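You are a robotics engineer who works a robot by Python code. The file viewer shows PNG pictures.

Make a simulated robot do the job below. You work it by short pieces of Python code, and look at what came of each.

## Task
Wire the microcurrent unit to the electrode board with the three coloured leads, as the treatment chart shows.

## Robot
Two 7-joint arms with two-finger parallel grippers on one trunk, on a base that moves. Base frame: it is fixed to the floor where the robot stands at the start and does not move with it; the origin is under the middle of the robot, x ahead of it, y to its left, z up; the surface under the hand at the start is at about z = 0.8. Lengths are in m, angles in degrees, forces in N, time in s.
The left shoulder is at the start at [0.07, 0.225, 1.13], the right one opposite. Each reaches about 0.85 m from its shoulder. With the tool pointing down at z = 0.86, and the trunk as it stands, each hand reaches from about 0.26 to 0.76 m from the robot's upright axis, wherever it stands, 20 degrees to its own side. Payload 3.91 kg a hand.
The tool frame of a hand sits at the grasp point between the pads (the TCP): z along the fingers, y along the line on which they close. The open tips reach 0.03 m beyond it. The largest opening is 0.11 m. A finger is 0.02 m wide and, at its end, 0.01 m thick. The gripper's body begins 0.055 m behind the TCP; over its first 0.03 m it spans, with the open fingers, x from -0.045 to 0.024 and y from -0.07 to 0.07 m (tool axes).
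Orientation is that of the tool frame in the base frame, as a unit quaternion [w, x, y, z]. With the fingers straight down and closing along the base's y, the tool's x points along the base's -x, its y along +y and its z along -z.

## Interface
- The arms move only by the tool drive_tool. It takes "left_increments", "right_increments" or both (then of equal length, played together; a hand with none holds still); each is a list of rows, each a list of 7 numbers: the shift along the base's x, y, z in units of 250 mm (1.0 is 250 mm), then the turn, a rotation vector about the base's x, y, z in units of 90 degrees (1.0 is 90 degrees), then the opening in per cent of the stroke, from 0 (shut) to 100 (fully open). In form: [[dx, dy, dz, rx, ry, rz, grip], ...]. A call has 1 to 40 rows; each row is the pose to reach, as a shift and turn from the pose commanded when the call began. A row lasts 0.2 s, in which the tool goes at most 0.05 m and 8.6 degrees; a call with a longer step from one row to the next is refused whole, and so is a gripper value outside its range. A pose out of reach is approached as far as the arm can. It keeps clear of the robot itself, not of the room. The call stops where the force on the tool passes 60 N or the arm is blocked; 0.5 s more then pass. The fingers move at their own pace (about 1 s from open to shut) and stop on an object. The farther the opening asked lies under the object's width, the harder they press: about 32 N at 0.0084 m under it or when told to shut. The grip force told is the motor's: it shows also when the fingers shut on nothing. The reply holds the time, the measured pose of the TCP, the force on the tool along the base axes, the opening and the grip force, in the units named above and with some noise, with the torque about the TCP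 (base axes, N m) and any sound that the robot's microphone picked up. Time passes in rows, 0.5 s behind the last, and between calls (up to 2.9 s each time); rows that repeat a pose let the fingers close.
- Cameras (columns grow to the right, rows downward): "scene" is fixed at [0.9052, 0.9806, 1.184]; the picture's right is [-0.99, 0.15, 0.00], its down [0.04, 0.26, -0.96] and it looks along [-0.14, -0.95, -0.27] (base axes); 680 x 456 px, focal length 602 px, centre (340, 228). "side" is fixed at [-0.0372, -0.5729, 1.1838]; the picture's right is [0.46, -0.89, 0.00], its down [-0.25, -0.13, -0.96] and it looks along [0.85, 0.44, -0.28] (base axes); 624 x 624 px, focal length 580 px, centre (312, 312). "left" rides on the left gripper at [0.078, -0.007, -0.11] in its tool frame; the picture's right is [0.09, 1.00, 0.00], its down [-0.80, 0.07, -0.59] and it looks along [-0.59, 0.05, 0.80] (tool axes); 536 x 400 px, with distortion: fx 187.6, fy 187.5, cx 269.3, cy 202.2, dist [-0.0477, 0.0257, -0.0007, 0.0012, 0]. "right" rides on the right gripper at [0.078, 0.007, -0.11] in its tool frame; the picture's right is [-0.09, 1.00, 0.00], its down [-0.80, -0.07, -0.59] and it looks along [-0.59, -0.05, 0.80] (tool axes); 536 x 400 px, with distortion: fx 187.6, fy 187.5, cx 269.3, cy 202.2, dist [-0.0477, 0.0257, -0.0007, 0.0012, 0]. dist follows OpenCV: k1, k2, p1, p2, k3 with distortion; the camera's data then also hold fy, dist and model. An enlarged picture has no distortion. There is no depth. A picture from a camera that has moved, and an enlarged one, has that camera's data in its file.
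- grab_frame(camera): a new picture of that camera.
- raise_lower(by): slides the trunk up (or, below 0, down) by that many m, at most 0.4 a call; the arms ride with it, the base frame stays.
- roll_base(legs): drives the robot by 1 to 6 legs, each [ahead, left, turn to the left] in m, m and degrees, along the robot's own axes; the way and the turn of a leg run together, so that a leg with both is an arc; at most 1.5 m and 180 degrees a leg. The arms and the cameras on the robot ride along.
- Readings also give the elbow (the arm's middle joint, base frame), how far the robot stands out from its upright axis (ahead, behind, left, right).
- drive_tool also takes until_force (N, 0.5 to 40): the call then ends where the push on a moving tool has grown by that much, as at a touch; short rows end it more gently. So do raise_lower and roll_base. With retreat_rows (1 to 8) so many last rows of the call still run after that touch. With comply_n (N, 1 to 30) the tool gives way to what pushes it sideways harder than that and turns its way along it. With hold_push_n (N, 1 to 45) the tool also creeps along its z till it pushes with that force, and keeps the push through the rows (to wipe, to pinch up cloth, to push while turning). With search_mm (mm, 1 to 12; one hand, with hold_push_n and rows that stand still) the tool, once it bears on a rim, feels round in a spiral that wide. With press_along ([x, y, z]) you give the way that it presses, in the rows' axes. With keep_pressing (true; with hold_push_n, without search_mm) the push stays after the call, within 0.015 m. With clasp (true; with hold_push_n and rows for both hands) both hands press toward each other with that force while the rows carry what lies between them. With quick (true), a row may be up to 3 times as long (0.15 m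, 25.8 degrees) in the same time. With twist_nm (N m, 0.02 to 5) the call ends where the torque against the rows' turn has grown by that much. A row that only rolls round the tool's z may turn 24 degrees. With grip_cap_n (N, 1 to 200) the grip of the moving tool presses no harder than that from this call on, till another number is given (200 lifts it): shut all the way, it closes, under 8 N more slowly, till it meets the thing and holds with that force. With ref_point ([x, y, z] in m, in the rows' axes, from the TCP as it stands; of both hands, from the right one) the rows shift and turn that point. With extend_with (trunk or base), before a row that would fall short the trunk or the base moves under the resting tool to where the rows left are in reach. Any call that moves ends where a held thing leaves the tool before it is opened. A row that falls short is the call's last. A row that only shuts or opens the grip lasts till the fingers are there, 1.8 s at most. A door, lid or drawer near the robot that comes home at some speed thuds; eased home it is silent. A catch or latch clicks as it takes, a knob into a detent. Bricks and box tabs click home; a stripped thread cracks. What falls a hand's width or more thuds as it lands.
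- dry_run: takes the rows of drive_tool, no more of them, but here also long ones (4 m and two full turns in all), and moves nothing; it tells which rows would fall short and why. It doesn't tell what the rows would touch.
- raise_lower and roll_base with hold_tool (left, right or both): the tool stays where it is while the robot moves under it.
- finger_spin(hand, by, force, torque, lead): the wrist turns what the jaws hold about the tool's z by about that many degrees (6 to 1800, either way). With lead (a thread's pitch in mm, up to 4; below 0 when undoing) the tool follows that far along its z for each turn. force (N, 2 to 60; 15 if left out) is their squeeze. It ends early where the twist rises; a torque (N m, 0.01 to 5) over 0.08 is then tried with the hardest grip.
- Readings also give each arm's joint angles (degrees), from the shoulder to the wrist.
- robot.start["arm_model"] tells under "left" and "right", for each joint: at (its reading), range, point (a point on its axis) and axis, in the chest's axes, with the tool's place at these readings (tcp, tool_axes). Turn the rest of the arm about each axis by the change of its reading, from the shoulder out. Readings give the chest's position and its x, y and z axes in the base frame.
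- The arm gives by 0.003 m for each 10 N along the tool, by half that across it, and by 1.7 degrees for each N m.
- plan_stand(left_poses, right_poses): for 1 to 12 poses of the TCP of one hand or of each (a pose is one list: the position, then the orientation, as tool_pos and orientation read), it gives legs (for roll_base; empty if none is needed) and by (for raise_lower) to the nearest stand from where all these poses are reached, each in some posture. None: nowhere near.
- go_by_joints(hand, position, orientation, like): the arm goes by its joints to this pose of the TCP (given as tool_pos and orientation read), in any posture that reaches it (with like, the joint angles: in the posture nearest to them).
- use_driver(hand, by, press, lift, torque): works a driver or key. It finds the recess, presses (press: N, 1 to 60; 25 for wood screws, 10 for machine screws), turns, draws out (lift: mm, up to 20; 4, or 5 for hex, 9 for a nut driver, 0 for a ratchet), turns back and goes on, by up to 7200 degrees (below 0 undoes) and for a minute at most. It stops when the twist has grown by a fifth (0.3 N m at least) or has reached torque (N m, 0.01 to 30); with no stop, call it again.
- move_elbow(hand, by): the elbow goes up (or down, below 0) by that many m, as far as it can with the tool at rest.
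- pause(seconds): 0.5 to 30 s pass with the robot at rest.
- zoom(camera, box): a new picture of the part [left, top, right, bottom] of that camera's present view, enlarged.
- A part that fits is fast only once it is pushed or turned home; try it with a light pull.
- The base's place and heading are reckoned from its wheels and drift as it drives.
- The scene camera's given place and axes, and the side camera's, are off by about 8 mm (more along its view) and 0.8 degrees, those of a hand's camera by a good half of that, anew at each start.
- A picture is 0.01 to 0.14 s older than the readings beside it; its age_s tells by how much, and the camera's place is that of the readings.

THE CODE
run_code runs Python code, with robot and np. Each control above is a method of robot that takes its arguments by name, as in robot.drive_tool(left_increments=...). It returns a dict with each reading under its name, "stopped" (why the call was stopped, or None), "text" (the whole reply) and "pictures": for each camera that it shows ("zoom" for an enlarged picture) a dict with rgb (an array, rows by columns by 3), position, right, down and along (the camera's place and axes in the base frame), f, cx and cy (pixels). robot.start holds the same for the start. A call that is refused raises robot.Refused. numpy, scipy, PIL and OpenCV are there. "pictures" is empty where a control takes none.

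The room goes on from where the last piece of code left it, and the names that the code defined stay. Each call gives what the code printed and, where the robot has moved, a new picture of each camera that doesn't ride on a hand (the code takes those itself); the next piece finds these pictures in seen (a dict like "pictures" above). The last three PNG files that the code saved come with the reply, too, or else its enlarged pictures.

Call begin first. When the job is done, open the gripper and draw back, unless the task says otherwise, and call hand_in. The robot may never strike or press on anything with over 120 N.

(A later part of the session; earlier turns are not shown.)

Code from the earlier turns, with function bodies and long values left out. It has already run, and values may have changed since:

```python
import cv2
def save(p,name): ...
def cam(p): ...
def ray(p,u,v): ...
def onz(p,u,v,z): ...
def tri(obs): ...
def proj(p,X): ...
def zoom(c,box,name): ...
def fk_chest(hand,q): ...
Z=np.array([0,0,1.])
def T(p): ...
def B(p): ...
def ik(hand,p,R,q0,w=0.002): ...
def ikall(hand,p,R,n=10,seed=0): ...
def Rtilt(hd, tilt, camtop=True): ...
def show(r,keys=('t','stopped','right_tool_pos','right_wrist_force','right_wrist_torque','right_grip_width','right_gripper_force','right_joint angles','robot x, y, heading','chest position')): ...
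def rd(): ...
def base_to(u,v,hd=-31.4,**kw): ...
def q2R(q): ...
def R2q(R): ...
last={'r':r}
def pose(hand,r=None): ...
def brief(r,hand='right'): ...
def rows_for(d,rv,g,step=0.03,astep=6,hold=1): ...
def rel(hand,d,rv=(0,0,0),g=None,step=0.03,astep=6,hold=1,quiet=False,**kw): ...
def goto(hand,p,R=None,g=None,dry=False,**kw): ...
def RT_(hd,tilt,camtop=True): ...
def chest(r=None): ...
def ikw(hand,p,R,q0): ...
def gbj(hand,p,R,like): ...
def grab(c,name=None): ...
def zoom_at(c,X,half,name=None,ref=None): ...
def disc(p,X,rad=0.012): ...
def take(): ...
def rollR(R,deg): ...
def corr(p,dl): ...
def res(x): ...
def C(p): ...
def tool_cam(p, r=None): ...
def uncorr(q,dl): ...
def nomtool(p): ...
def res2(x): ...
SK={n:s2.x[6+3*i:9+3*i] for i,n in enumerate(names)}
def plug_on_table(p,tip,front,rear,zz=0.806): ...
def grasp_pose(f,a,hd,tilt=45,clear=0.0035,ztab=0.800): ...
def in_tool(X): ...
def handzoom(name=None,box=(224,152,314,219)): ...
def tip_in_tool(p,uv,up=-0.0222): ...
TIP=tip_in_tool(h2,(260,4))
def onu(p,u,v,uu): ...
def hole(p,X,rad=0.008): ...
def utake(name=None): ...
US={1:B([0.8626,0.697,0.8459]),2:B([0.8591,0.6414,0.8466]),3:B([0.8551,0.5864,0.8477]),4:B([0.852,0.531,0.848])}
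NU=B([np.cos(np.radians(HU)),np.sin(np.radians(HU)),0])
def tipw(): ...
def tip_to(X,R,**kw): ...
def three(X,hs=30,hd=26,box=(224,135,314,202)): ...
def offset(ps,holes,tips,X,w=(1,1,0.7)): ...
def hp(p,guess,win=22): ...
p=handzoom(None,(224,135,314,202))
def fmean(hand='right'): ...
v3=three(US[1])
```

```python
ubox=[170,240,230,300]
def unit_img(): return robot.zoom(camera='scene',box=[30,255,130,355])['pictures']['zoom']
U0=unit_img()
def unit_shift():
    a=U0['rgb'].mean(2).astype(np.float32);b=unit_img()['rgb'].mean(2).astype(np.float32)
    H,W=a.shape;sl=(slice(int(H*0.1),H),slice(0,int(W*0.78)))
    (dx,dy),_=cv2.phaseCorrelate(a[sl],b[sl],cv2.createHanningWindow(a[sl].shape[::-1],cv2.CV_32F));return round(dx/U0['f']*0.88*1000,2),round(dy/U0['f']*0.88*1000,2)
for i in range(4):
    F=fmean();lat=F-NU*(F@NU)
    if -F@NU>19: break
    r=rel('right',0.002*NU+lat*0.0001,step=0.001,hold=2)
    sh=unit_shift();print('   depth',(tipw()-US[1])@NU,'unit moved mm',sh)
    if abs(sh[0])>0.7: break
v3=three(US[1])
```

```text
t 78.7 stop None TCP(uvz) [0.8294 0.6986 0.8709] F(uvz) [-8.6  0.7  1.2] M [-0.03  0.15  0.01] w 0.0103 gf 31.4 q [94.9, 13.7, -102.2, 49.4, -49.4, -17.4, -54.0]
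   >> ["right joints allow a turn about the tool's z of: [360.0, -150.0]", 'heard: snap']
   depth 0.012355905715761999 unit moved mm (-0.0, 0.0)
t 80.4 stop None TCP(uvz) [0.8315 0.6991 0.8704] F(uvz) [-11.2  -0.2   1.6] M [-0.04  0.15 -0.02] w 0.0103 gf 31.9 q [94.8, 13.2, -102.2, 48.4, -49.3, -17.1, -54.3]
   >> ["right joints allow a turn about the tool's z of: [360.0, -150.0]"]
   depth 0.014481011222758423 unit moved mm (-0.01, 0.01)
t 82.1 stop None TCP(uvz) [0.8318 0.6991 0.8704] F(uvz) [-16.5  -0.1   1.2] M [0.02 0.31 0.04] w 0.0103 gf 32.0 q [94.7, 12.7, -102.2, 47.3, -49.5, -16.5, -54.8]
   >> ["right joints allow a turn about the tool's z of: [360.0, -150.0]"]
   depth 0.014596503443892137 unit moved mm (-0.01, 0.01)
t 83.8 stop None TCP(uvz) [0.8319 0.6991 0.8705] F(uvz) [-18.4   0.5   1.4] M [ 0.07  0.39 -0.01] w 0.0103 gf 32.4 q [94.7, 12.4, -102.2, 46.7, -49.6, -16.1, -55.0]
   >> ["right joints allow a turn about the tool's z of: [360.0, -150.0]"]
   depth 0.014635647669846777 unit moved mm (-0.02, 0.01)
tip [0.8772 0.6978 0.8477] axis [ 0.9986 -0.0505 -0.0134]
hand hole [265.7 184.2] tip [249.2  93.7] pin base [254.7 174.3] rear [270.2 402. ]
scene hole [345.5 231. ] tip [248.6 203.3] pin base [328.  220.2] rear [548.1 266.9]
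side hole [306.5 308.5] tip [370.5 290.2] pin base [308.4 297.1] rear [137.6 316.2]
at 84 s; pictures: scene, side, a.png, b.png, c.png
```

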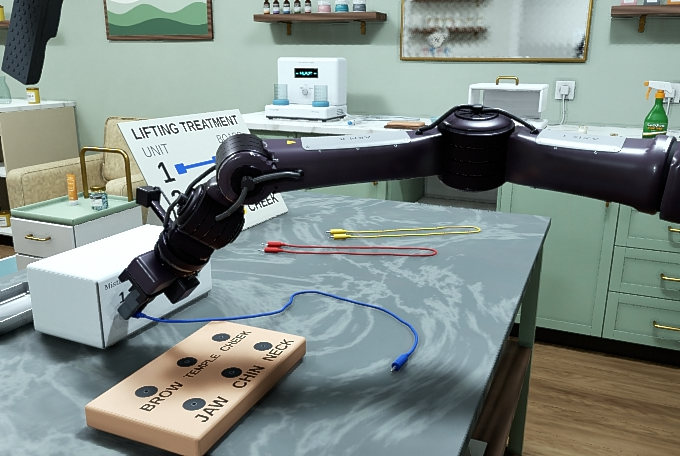

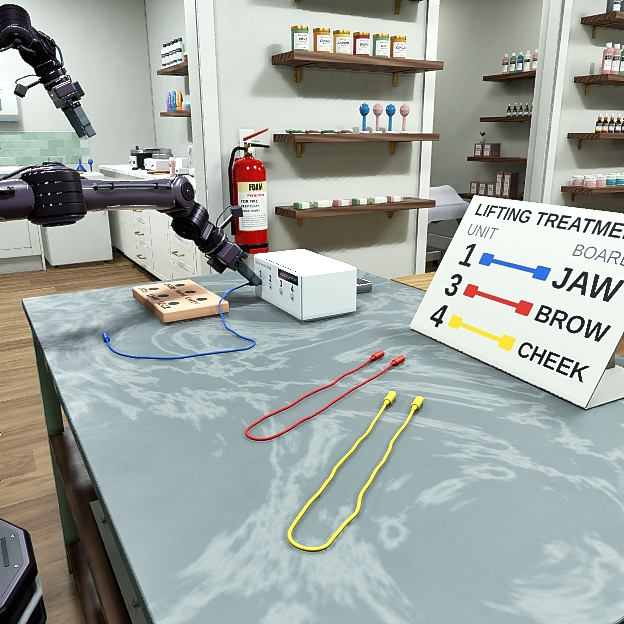

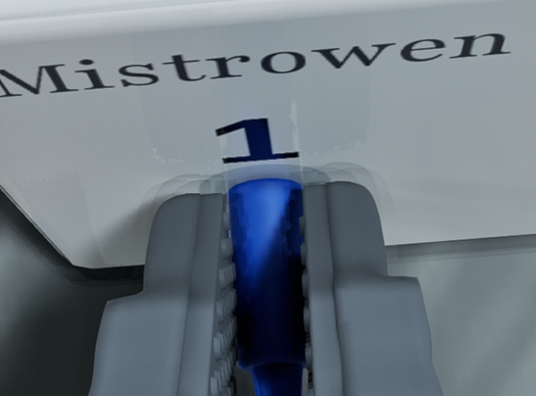

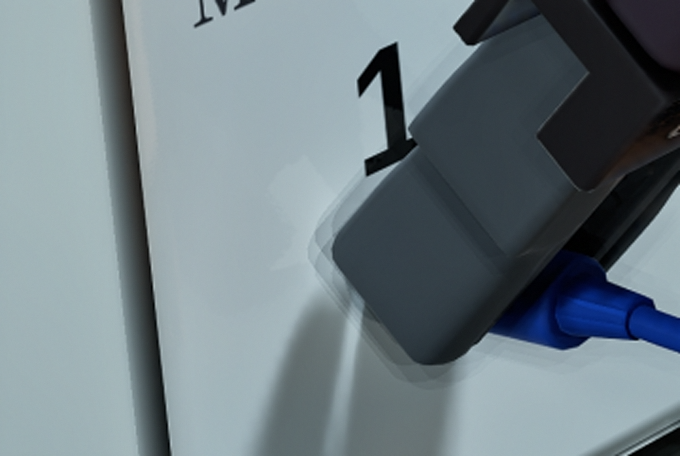

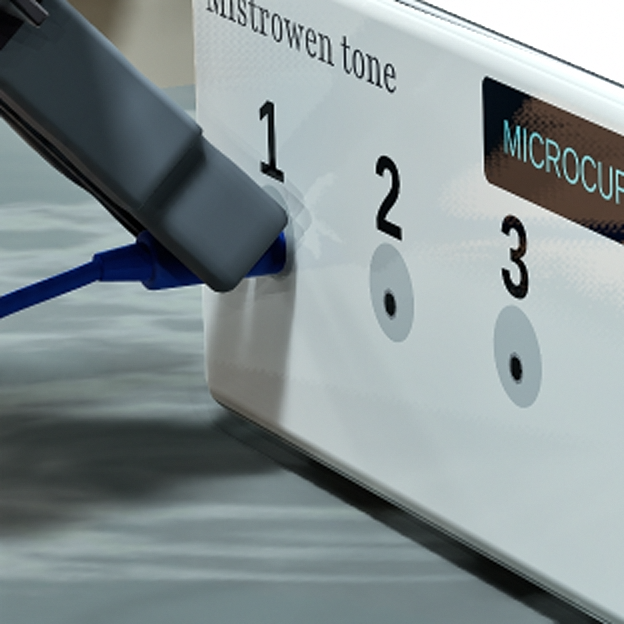

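```python
def unload(n,target=0.0,gain=0.00033):
    for i in range(5):
        F=fmean();e=F@n-target
        print('   F',np.round(T(F),1),'tip',T(tipw()))
        if abs(e)<0.9: break
        rel('right',n*e*gain*0.85+(F-n*(F@n))*0.0001,step=0.001,hold=1,quiet=True)
unload(NU,target=2.0)
unload(NU,target=-3.0)
rel('right',[0,0,0],g=27,hold=1)
P,R=pose('right')
rel('right',-0.02*R[:,2]+[0,0,0.01],step=0.008,hold=0)
rel('right',-0.04*R[:,2]+[0,0,0.03],step=0.02)
v3=three(US[1],box=(200,60,340,165))
```

```text
F [-18.9   0.3   2.2] tip [0.8772 0.6978 0.8476]
   F [-4.7  2.4  0.5] tip [0.8771 0.6978 0.8477]
   F [-0.1  2.9 -2.5] tip [0.8772 0.6978 0.8477]
   F [ 1.1  1.7 -3.1] tip [0.8772 0.6978 0.8479]
   F [ 2.5  1.4 -3.2] tip [0.8772 0.6979 0.848 ]
   F [ 3.3  1.3 -1.7] tip [0.8772 0.6979 0.848 ]
   F [ 0.9  0.2 -0.1] tip [0.8772 0.6977 0.8481]
   F [-5.7  0.5 -0.5] tip [0.8772 0.6978 0.848 ]
   F [-5.6 -0.2  0.3] tip [0.8772 0.6978 0.848 ]
   F [-2.5 -1.4 -0.9] tip [0.8773 0.6977 0.8481]
t 96.4 stop None TCP(uvz) [0.8322 0.6991 0.8714] F(uvz) [ 0.2  0.4 -0.7] M [-0.01 -0.01  0.02] w 0.0291 gf 0.1 q [94.9, 13.6, -102.1, 49.3, -49.2, -17.9, -54.0]
   >> ["right joints allow a turn about the tool's z of: [360.0, -150.0]"]
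t 97.7 stop None TCP(uvz) [0.8169 0.6981 0.8951] F(uvz) [ 0.4 -0.6  0.8] M [-0.02 -0.    0.03] w 0.0291 gf 0.0 q [98.1, 16.5, -102.2, 55.9, -52.3, -18.6, -50.4]
   >> ["right joints allow a turn about the tool's z of: [360.0, -150.0]"]
t 99.0 stop None TCP(uvz) [0.7891 0.6998 0.9541] F(uvz) [-0.3  0.2 -0.7] M [-0.03  0.01  0.03] w 0.0291 gf 0.0 q [103.9, 20.3, -98.5, 64.4, -60.9, -19.5, -46.3]
   >> ["right joints allow a turn about the tool's z of: [360.0, -150.0]"]
tip [0.8346 0.6984 0.9319] axis [ 0.9986 -0.0532 -0.0003]
hand hole [272.4 371. ] tip [264.4 346.6] pin base [268. 398.] rear [278.3 543.3]
scene hole [345.5 231. ] tip [ 448.3 -389.7] pin base [ 532.8 -374.7] rear [ 767.2 -333. ]
side hole [306.5 308.5] tip [ 163.3 -106.3] pin base [  98.1 -100.1] rear [-81.2 -83. ]
at 99 s; pictures: scene, side, a.png, b.png, c.png
```

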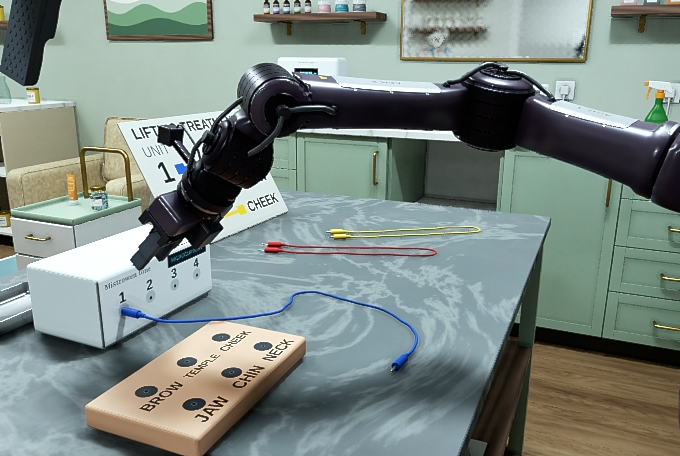

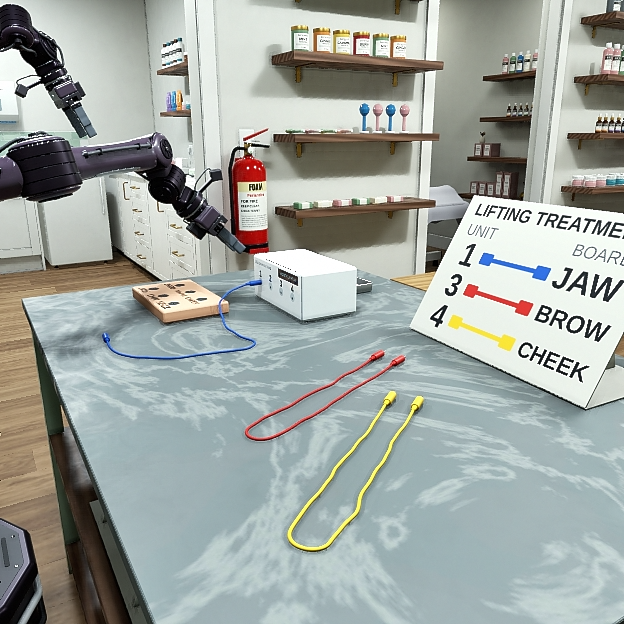

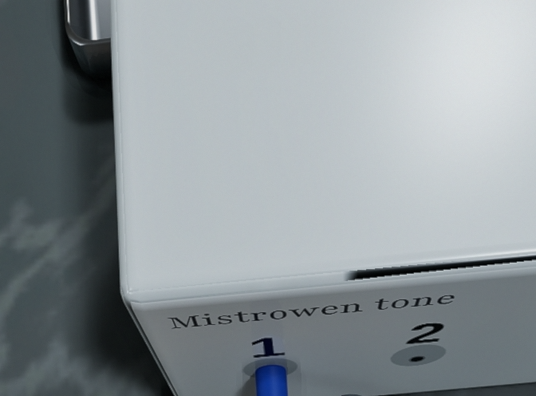

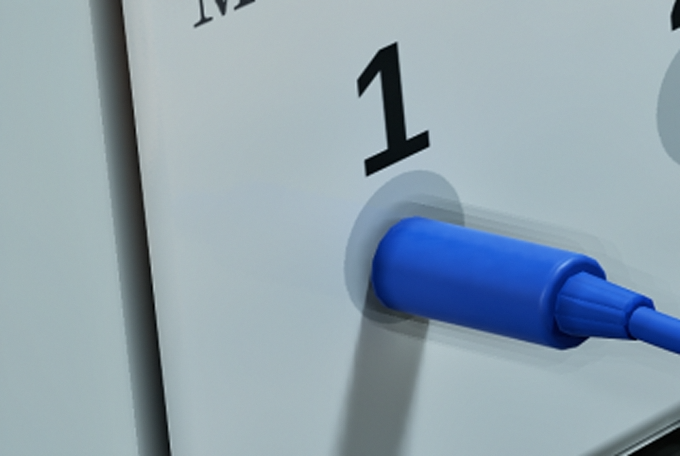

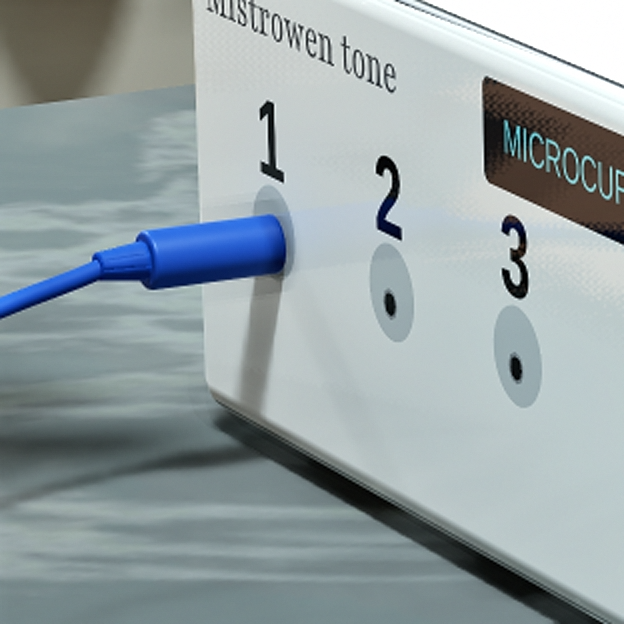

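```python
qn=last['r']['right_joint angles']
print(ikw('right',B([0.478,0.585,0.828]),RT_(88,45),qn))
print(ikw('right',B([0.478,0.585,0.90]),RT_(88,45),qn))
for hd in (20,45,70,90):
    R=RT_(hd,45,False);print(hd,ikw('right',SK['jaw']-R@TIP,R,[80,30,-80,90,-50,-20,90]))
goto('right',B([0.62,0.62,0.97]),RT_(40,45))
goto('right',B([0.48,0.585,0.88]),RT_(88,45),dry=True)
```

```text
(array([  84.6,   78.2,  -91.8,  107.5,  -57.3,   34.6, -141.5]), np.float64(0.0))
(array([  99.8,   79.2,  -95.3,  109.7,  -64.1,   39.6, -136.5]), np.float64(0.0))
20 (array([ 85.5,  26.9, -83.8, 100.3, -62.5, -37.2, 131.2]), np.float64(0.0))
45 (array([ 81.8,  36.1, -80.5,  99. , -50.8, -16.4,  98.3]), np.float64(0.0))
70 (array([ 86.7,  35.5, -86.2,  86.9, -48.6,  11.2,  74.5]), np.float64(0.0))
90 (array([ 93.7,  27.6, -96.6,  70.8, -50.4,  35.1,  56. ]), np.float64(0.0))
t 101.3 stop None TCP(uvz) [0.6199 0.6193 0.9689] F(uvz) [ 0.4 -1.   0. ] M [ 0.02  0.01 -0.01] w 0.0291 gf 0.1 q [108.9, 65.9, -96.0, 107.7, -52.8, 7.4, -82.1]
   >> ["right joints allow a turn about the tool's z of: [260.0, -90.0]"]
every row is in reach
at 101 s; pictures: scene, side
```

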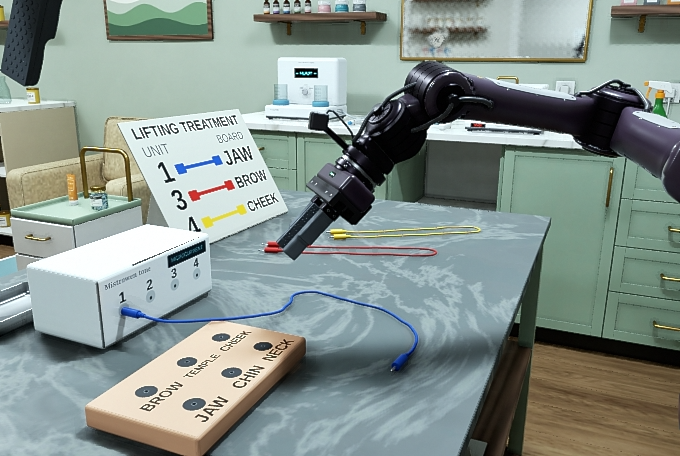

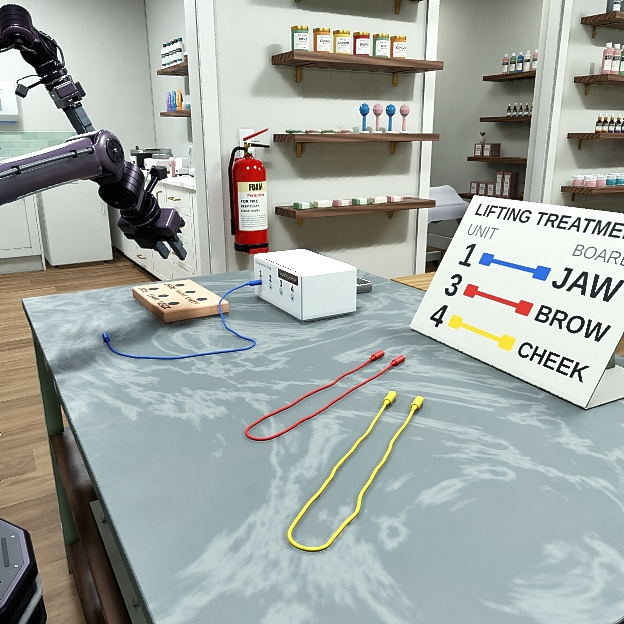

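```python
goto('right',B([0.48,0.59,0.875]),RT_(84,45),g=30)
ref=grab('right','b.png')
zb1=C(zoom_at('right',B([0.48,0.615,0.806]),45,'a.png',C(ref)))
```

```text
t 104.2 stop None TCP(uvz) [0.4793 0.5898 0.8773] F(uvz) [1.  0.  0.8] M [-0.07  0.07  0.02] w 0.0334 gf 0.0 q [93.1, 81.4, -93.7, 113.2, -57.4, 33.9, -132.5]
   >> ["right joints allow a turn about the tool's z of: [300.0, -40.0]"]
at 104 s; pictures: scene, side, b.png, a.png
```

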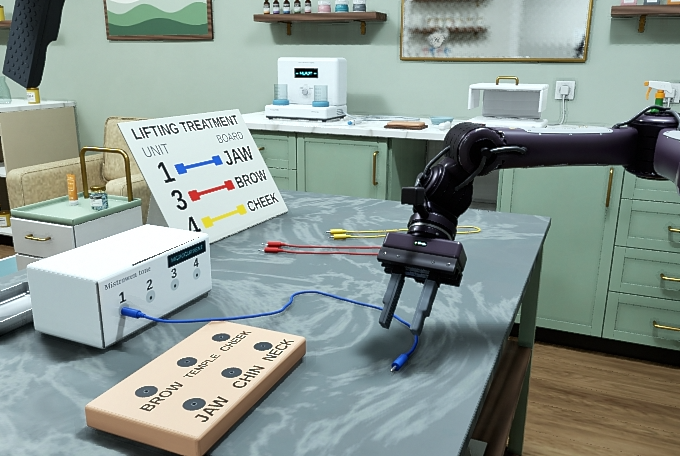

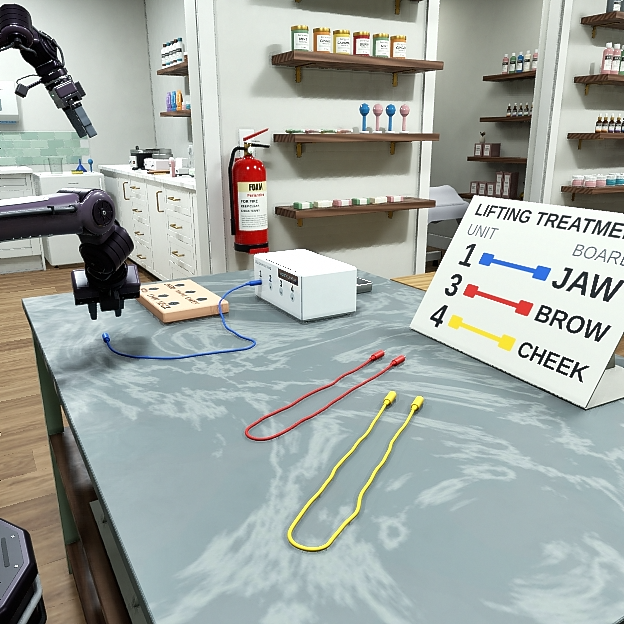

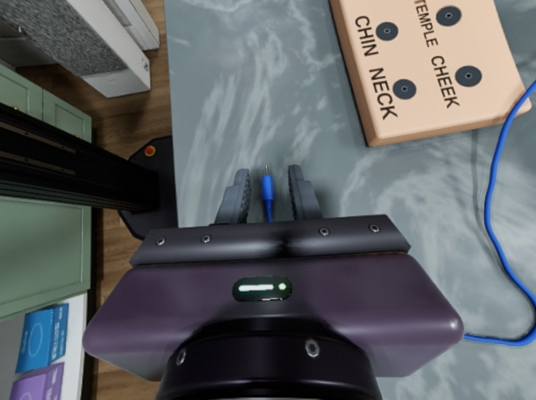

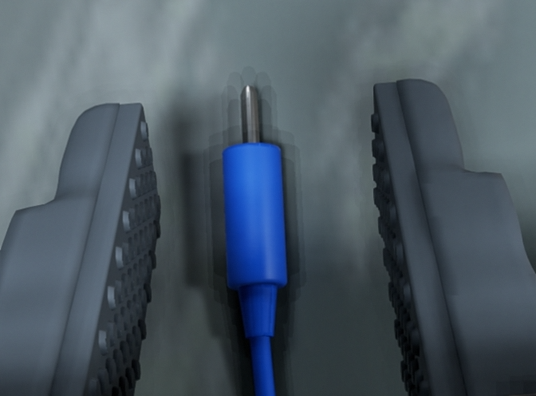

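```python
def descend(f,a,hd,tilt=45,clear=0.004):
    pg,Rg=grasp_pose(f,a,hd,tilt,clear);print('aim',T(pg))
    goto('right',pg+[0,0,0.008],Rg,step=0.015)
    p0,_=pose('right')
    rel('right',np.r_[(pg-p0)[:2],-0.012],step=0.002,hold=0,until_force=3)
    return handzoom('a.png',(224,145,314,212))
f,a,hd=plug_on_table(zb1,(249,85),(252.5,149),(257.5,285))
zb2=descend(f,a,hd)
```

```text
tip [0.4797 0.6396 0.806 ] front [0.478 0.626 0.806] rear [0.4742 0.598  0.806 ] hd 82.4 len 0.013698105330749869 0.028253314527989872
aim [0.4736 0.594  0.8283]
t 105.1 stop None TCP(uvz) [0.4744 0.5947 0.8343] F(uvz) [-0.3  0.6 -0.2] M [ 0.02 -0.01 -0.01] w 0.0334 gf 0.0 q [87.6, 81.3, -96.3, 113.4, -51.1, 30.1, -133.5]
   >> ["right joints allow a turn about the tool's z of: [300.0, -40.0]"]
t 106.8 stop stopped in row 6 (right hand): the force on the tool changed by as much as was asked; the commanded pose now lies on the row's line, as far along as the tool got TCP(uvz) [0.4742 0.5961 0.828 ] F(uvz) [-0.2 -0.8 -0.3] M [-0.02 -0.   -0.02] w 0.0334 gf 0.1 q [86.8, 81.0, -96.5, 113.3, -50.3, 29.6, -133.8]
   >> ["right joints allow a turn about the tool's z of: [300.0, -40.0]", "stopped in row 6 (right hand): the force on the tool changed by as much as was asked; the commanded pose now lies on the row's line, as far along as the tool got"]
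at 107 s; pictures: scene, side, a.png
```

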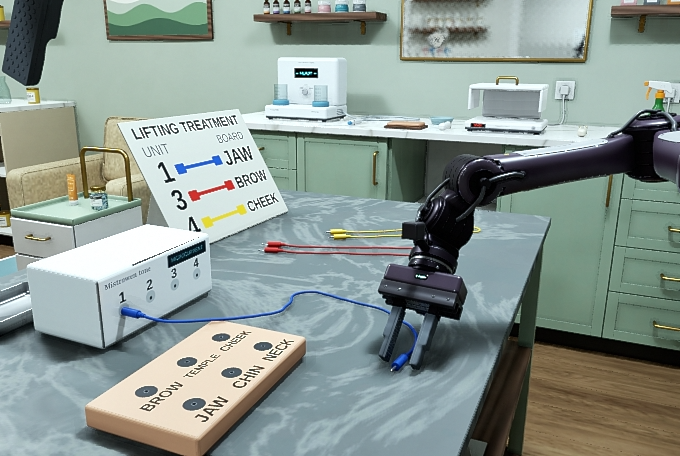

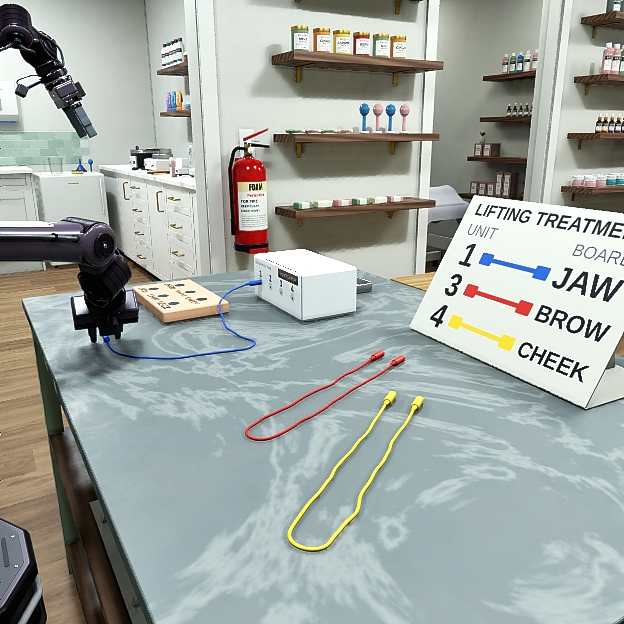

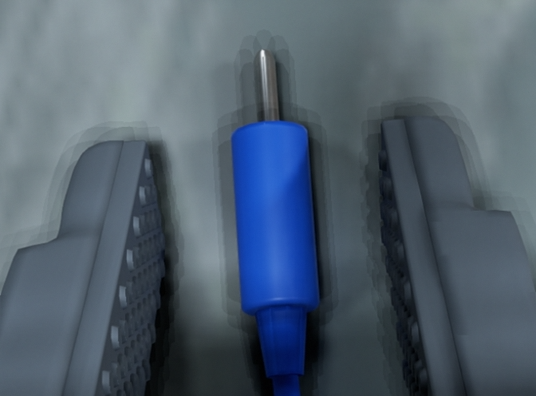

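```python
A_T=np.array([1,0,1])/np.sqrt(2)
def close_on(f,a,want=0.033):
    P,R=pose('right');print('front in tool',in_tool(f),'along',in_tool(f)@A_T,'axis',R.T@a)
    lat=(f-0.017*a-P)@R[:,1];al=(f-P)@a-want
    rel('right',R[:,1]*lat+a*al+[0,0,0.0003],hold=0)
    rel('right',[0,0,0],g=18,hold=0,quiet=True)
    rel('right',[0,0,0],g=0,hold=2)
    h=handzoom('a.png',(224,135,314,202));Pz=pose('right')[0][2]
    rel('right',[0,0,0.05],step=0.012)
    return handzoom('b.png',(224,135,314,202)),0.806-Pz
f,a,hd=plug_on_table(zb2,(263,49),(269.5,129),(280,305))
h2,up=close_on(f,a);print(up)
goto('right',B([0.51,0.64,0.92]),rollR(RT_(72,45),0),step=0.02)
goto('right',B([0.52,0.67,0.92]),rollR(RT_(65,45),90),astep=7)
goto('right',B([0.54,0.70,0.92]),RT_(60,45,False),astep=7)
pr=grab('right','c.png')
```

```text
tip [0.4793 0.641  0.806 ] front [0.4778 0.6279 0.806 ] rear [0.4739 0.6002 0.806 ] hd 82.5 len 0.013220972262586488 0.027976452402499335
front in tool [ 0.007  -0.0007  0.0382] along 0.03197412523569184 axis [0.7053 0.004  0.7089]
t 107.2 stop None TCP(uvz) [0.4717 0.595  0.8278] F(uvz) [-0.2  0.1  0.5] M [-0.02  0.03  0.01] w 0.0334 gf 0.1 q [86.8, 81.3, -96.5, 113.4, -50.4, 29.7, -134.0]
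   >> ["right joints allow a turn about the tool's z of: [300.0, -40.0]"]
t 109.4 stop None TCP(uvz) [0.4718 0.5954 0.8277] F(uvz) [-0.3 -0.2 -0.3] M [ 0.02 -0.03  0.01] w 0.0105 gf 31.8 q [86.7, 81.2, -96.5, 113.3, -50.4, 29.8, -133.9]
   >> ["right joints allow a turn about the tool's z of: [300.0, -40.0]"]
t 110.8 stop None TCP(uvz) [0.4733 0.5933 0.8787] F(uvz) [-0.4  0.6  0. ] M [ 0.03 -0.04 -0.02] w 0.0106 gf 32.0 q [91.0, 82.5, -91.5, 115.1, -56.7, 32.9, -130.5]
   >> ["right joints allow a turn about the tool's z of: [300.0, -40.0]"]
-0.02169999999999994
t 112.3 stop None TCP(uvz) [0.5091 0.6408 0.921 ] F(uvz) [ 0.6  0.2 -0.4] M [ 0.01 -0.01 -0.01] w 0.0106 gf 32.1 q [93.0, 76.7, -86.6, 117.8, -53.7, 24.2, -111.0]
   >> ["right joints allow a turn about the tool's z of: [280.0, -60.0]"]
t 115.7 stop None TCP(uvz) [0.5197 0.6705 0.919 ] F(uvz) [0.8 0.1 0.1] M [-0.01 -0.01 -0.01] w 0.0106 gf 32.2 q [89.1, 72.7, -82.5, 120.4, -51.8, 14.8, -10.3]
   >> ["right joints allow a turn about the tool's z of: [180.0, -160.0]"]
t 119.0 stop None TCP(uvz) [0.5392 0.7003 0.9197] F(uvz) [-0.4 -0.1 -0.4] M [ 0.01 -0.01  0.02] w 0.0106 gf 32.4 q [81.3, 65.6, -74.2, 118.8, -54.2, 5.6, 84.7]
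   >> ["right joints allow a turn about the tool's z of: [90.0, -260.0]"]
at 119 s; pictures: scene, side, a.png, b.png, c.png
```

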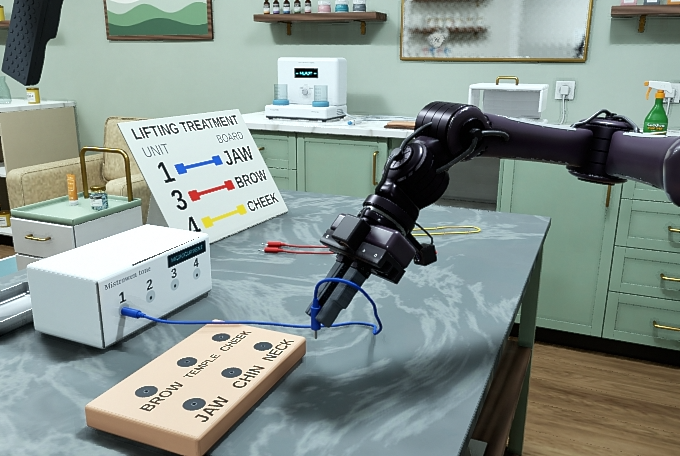

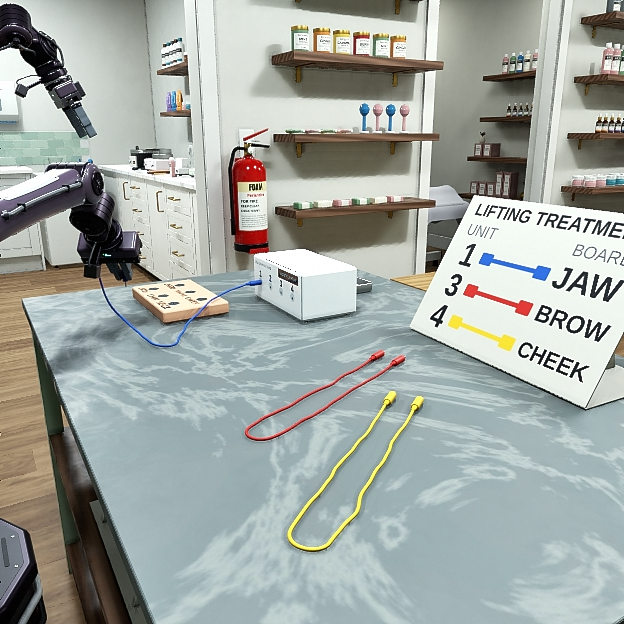

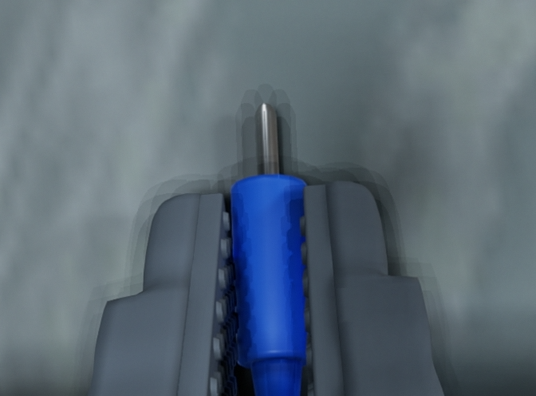

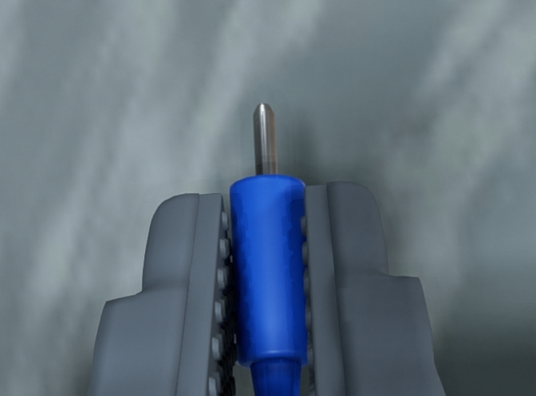

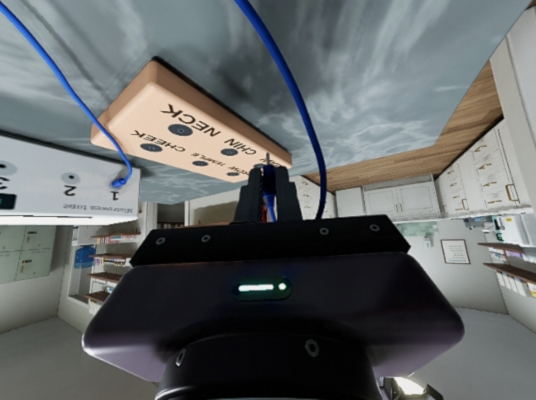

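```python
TIP=tip_in_tool(h2,(262,103),up=-0.0232) if False else None
def tip_from_px(uv,up,box=(224,135,314,202)):
    return tip_in_tool(handzoom(None,box),uv,up)
TIP=tip_from_px((262,103),-0.0225);print(TIP)
RB=RT_(50,45,False)
tip_to(SK['jaw']+[0,0,0.04],RB,step=0.015)
tip_to(SK['jaw']+[0,0,0.008],RB,step=0.008,hold=2)
v3=three(SK['jaw'])
```

```text
[ 0.0168 -0.0007  0.0486]
t 122.4 stop None TCP(uvz) [0.631  0.8207 0.9149] F(uvz) [-0.1  0.2 -0.5] M [ 0.04 -0.03 -0.01] w 0.0106 gf 32.1 q [83.6, 36.7, -77.6, 98.2, -53.7, -10.6, 94.9]
   >> ["right joints allow a turn about the tool's z of: [90.0, -300.0]"]
t 123.7 stop None TCP(uvz) [0.6283 0.8218 0.8844] F(uvz) [ 0.3 -0.4  0.2] M [-0.01  0.02  0.03] w 0.0106 gf 31.8 q [80.6, 36.6, -79.0, 98.0, -51.2, -12.4, 92.8]
   >> ["right joints allow a turn about the tool's z of: [100.0, -300.0]"]
tip [0.6431 0.8383 0.838 ] axis [-0.0041 -0.0042 -1.    ]
hand hole [247.9  51.7] tip [254.6  95.8] pin base [260.3 176.7] rear [276.5 405.2]
scene hole [337.9 228.3] tip [344.7 153.4] pin base [334.1  27.1] rear [ 304.9 -321.4]
side hole [308.8 316.9] tip [300.6 278.8] pin base [295.6 213. ] rear [281.8  33.4]
at 124 s; pictures: scene, side, a.png, b.png, c.png
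```

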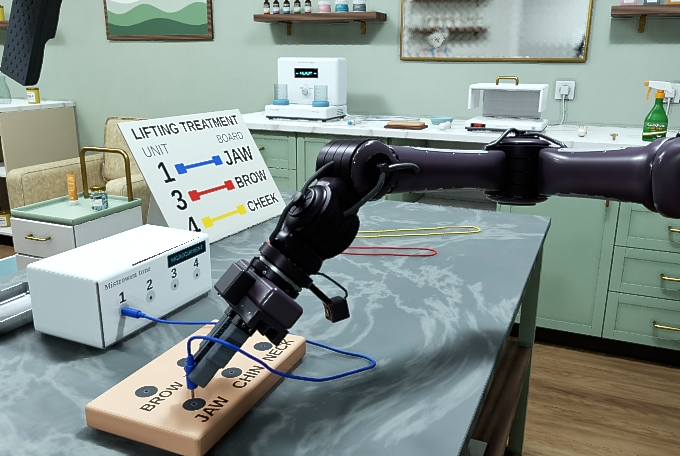

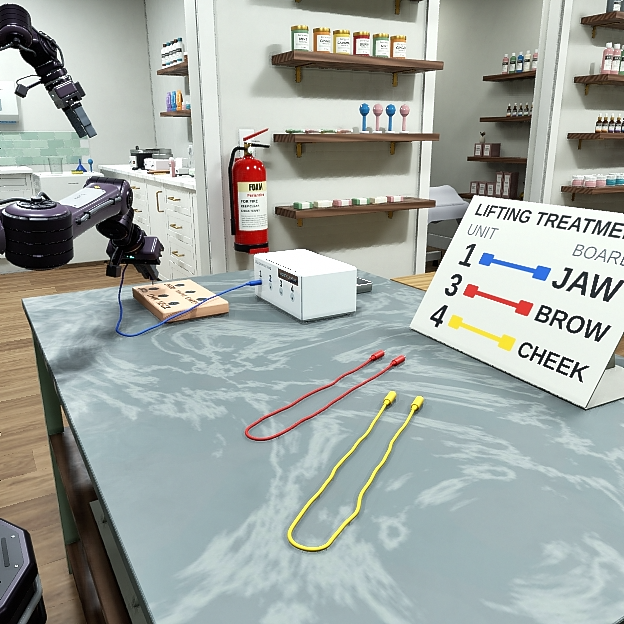

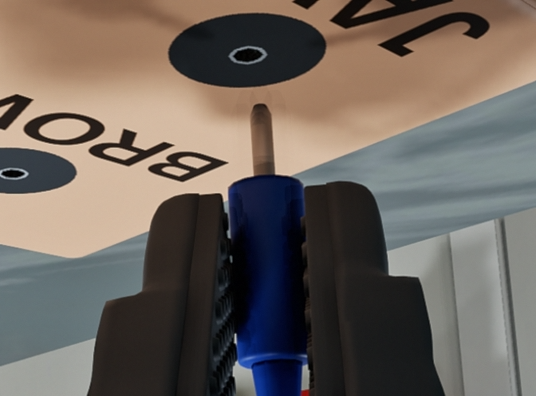

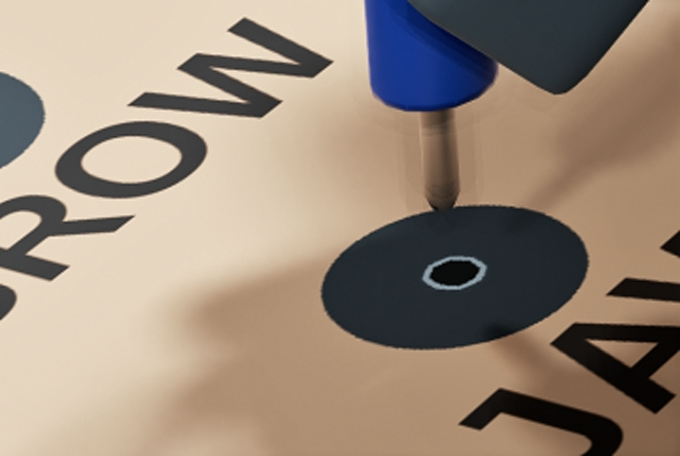

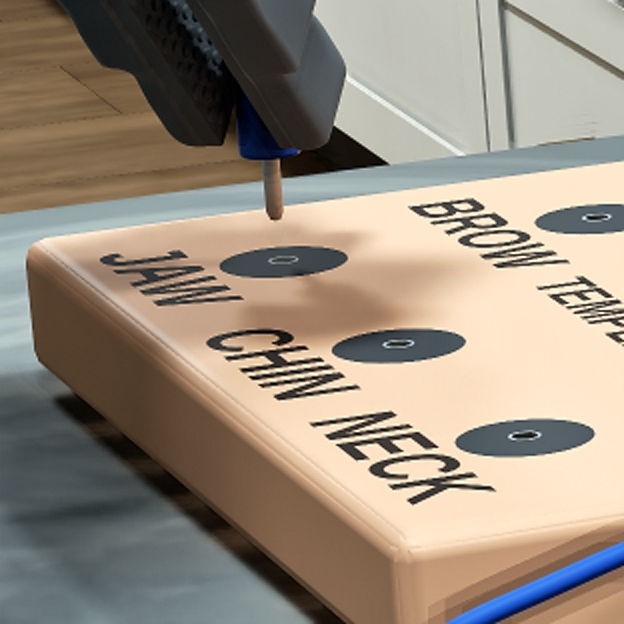

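```python
d=offset(v3,[(248,54.5),(455,272.5),(283,260)],[(260,103),(443,210),(276,220)],SK['jaw'])
HOLE=tipw()+d;print(T(HOLE))
def servo(X,tol=0.0005,n=6):
    for i in range(n):
        e=X-tipw();print('   err mm',np.round(T(e)*1000,1))
        if np.linalg.norm(e)<tol: break
        rel('right',e*(1.0 if np.linalg.norm(e)>0.002 else 0.6),step=0.004,hold=1,quiet=True)
servo(HOLE+[0,0,0.002],tol=0.0007)
v3=three(SK['jaw'])
```

```text
hole - tip (uvz, mm) [ 0.3984 -1.6595 -7.9049] res [-0.03  0.1   0.1   0.12  0.07 -0.04]
[0.6435 0.8366 0.8301]
   err mm [ 0.4 -1.7 -5.9]
   err mm [-1.3  0.4 -2.6]
   err mm [ 1.4 -1.4  0.7]
   err mm [ 0.9  0.3 -0.2]
   err mm [-0.9 -0.4 -0. ]
   err mm [-0.  -0.7  1.1]
tip [0.6437 0.8375 0.8312] axis [-0.0048 -0.0034 -1.    ]
hand hole [261.3 101.1] tip [259.1 105.6] pin base [264.8 186.7] rear [280.8 415.7]
scene hole [337.9 228.3] tip [349.7 211.1] pin base [339.2  85.6] rear [ 310.2 -260.7]
side hole [308.8 316.9] tip [307.3 312.3] pin base [302.4 246.6] rear [288.8  67.5]
at 127 s; pictures: scene, side, a.png, b.png, c.png
```

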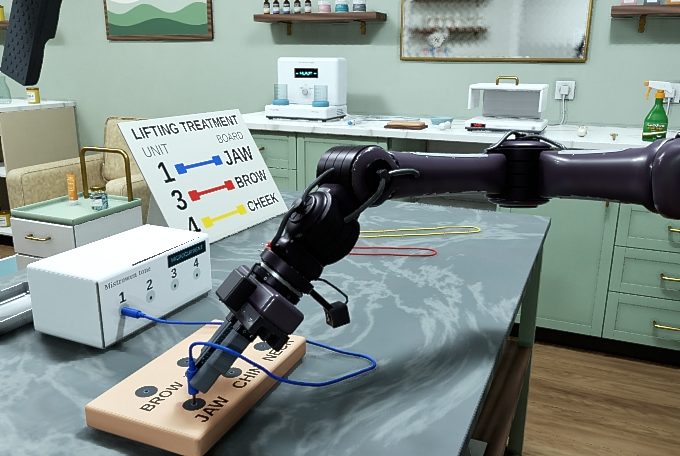

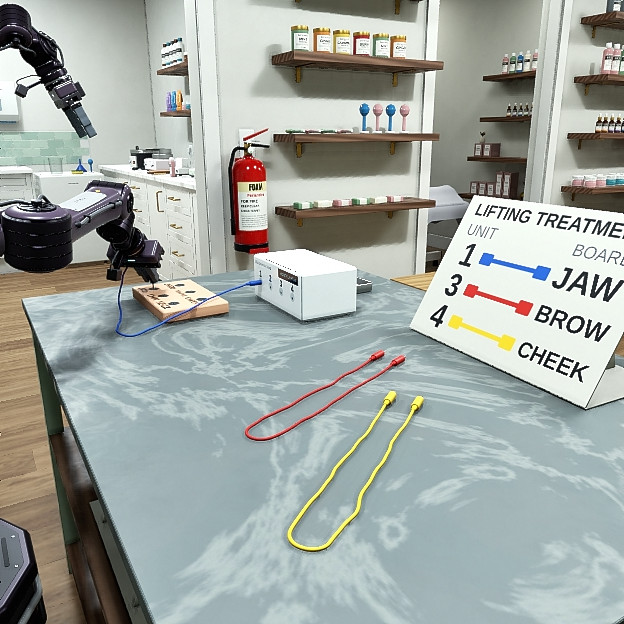

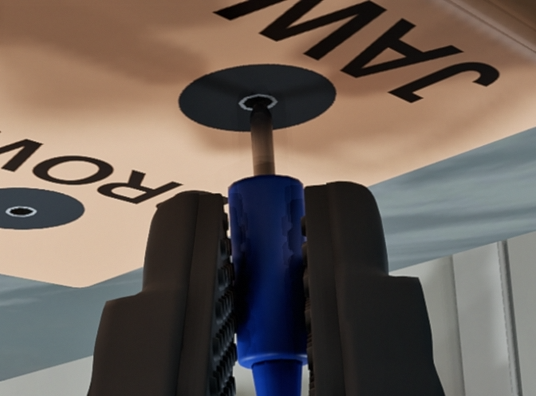

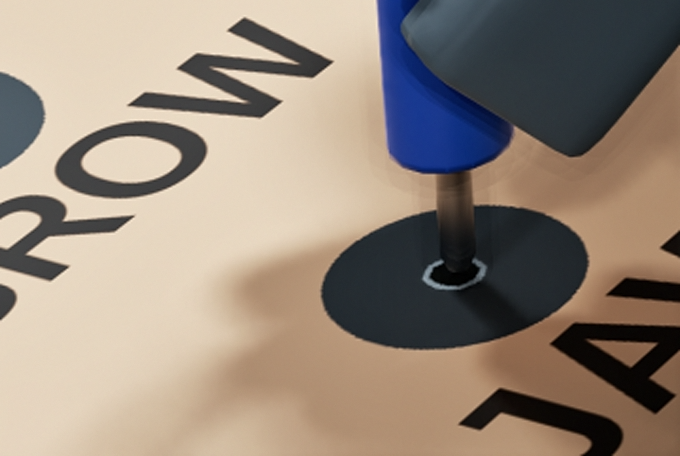

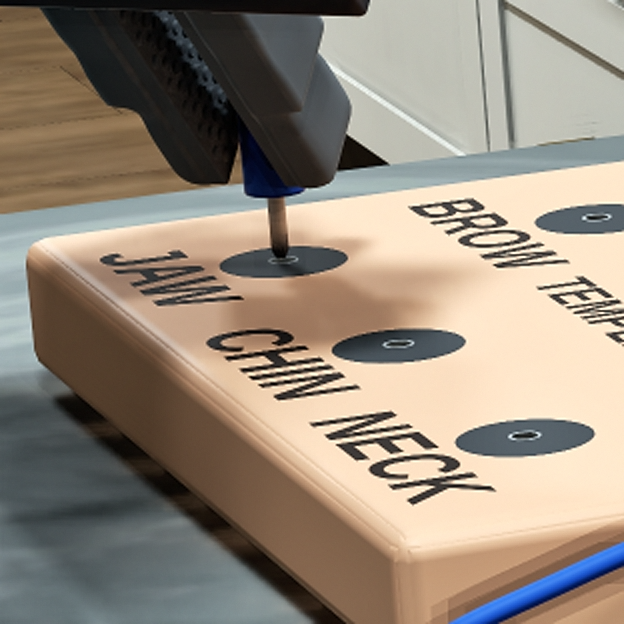

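```python
def push_home(n,H,fmax=18,check=None,steps=12):
    prev=None
    for i in range(steps):
        F=fmean();lat=F-n*(F@n);dep=(tipw()-H)@n
        print('   depth %.1f'%(dep*1000),'F',np.round(T(F),1), check() if check else '')
        if -F@n>fmax: break
        if dep<0.003 and -F@n>6: print('not entered');break
        r=rel('right',(0.003 if dep<0.009 else 0.002)*n+np.clip(lat,-6,6)*0.00011,step=0.001,hold=2,quiet=True)
        if 'heard' in r['text'] or r['stopped']: brief(r)
r=rel('right',B([0.0004,-0.0002,-0.006]),step=0.001,hold=0,until_force=4)
print((tipw()-HOLE)[2])
if (tipw()-HOLE)[2]<-0.003: push_home(-Z,HOLE)
v3=three(SK['jaw'])
```

```text
t 129.0 stop None TCP(uvz) [0.6283 0.8194 0.874 ] F(uvz) [-2.5  2.2  2.1] M [0.13 0.04 0.08] w 0.0106 gf 31.4 q [79.1, 37.1, -79.4, 97.7, -49.5, -12.6, 91.2]
   >> ["right joints allow a turn about the tool's z of: [110.0, -300.0]"]
-0.0023841322410129706
tip [0.6431 0.8363 0.8277] axis [-0.0033  0.0017 -1.    ]
hand hole [263.7 131.5] tip [257.9 112.5] pin base [263.5 193.9] rear [279.4 424.1]
scene hole [337.9 228.3] tip [365.  238.7] pin base [355.2 113.4] rear [ 328.2 -232.3]
side hole [308.8 316.9] tip [307.3 330.8] pin base [302.3 265.3] rear [288.8  86.5]
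at 129 s; pictures: scene, side, a.png, b.png, c.png
```

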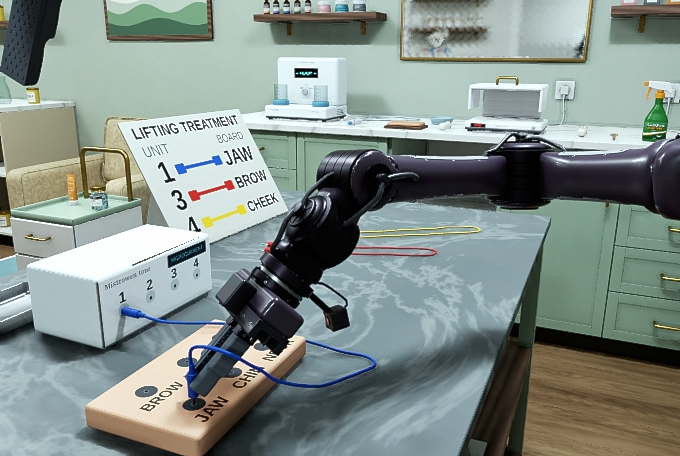

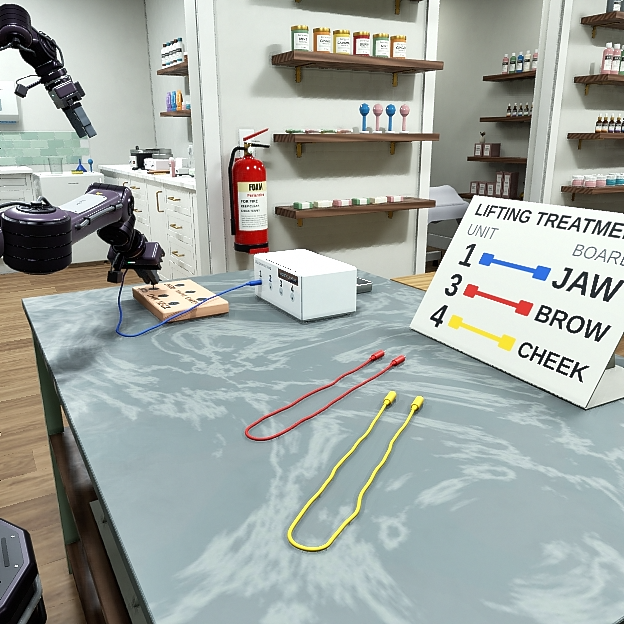

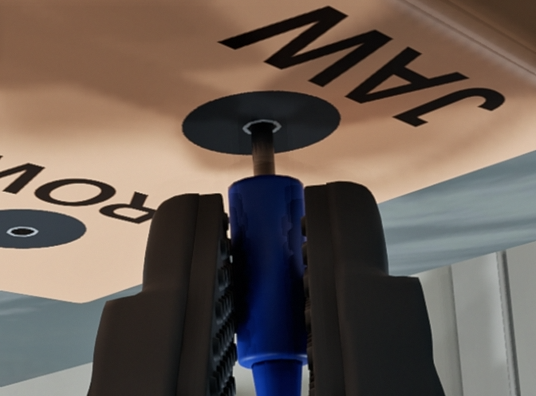

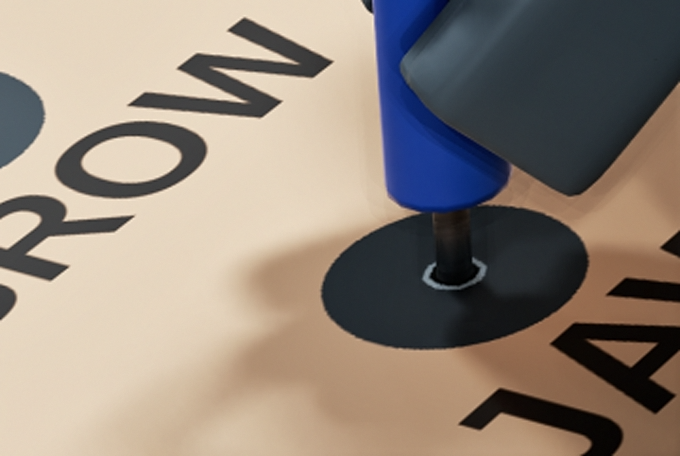

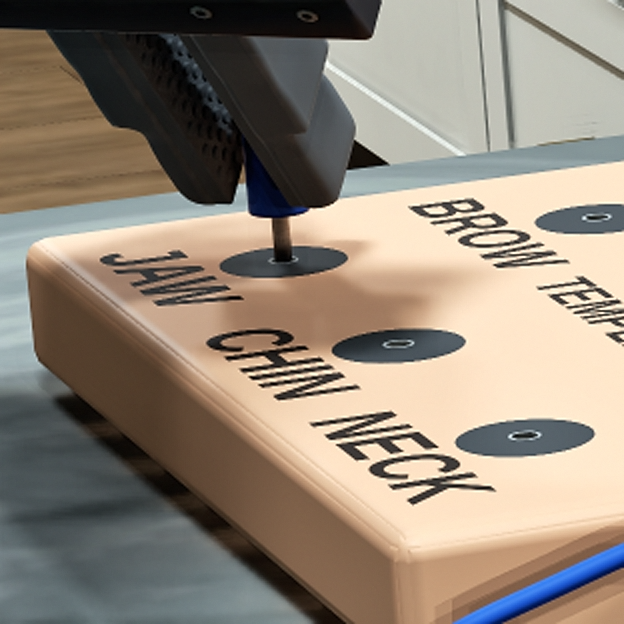

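```python
push_home(-Z,HOLE)
v3=three(SK['jaw'])
```

```text
depth 2.3 F [-0.6  1.9  2.9] 
   depth 6.4 F [-1.   1.8  2.4] 
   depth 8.3 F [-1.3  0.2  5.4] 
   depth 7.8 F [-2.  -1.2  8.4] 
   depth 9.9 F [-1.7 -1.  10.8] 
t 138.2 stop None TCP(uvz) [0.6287 0.8208 0.8629] F(uvz) [-1.8  0.8  8.4] M [ 0.18 -0.04  0.01] w 0.0106 gf 31.8 q [78.4, 37.3, -80.9, 97.6, -47.1, -13.0, 90.3]
   >> ["right joints allow a turn about the tool's z of: [110.0, -290.0]", 'heard: snap']
   depth 13.4 F [-1.3  0.   9.3] 
   depth 13.3 F [-1.7 -0.1 12.2] 
   depth 13.3 F [-1.7  0.3 14.7] 
   depth 13.2 F [-1.2 -1.2 17.5] 
   depth 13.4 F [-2.2 -0.2 20.7] 
tip [0.6439 0.8381 0.8167] axis [ 0.0137  0.0149 -0.9998]
hand hole [266.9 184.5] tip [260.4 103.6] pin base [266.  184.4] rear [281.7 412.6]
scene hole [337.9 228.3] tip [354.7 347.1] pin base [348.  222.3] rear [ 329.5 -121.8]
side hole [308.8 316.9] tip [313.  381.5] pin base [307.2 316.7] rear [291.4 139.7]
at 146 s; pictures: scene, side, a.png, b.png, c.png
```

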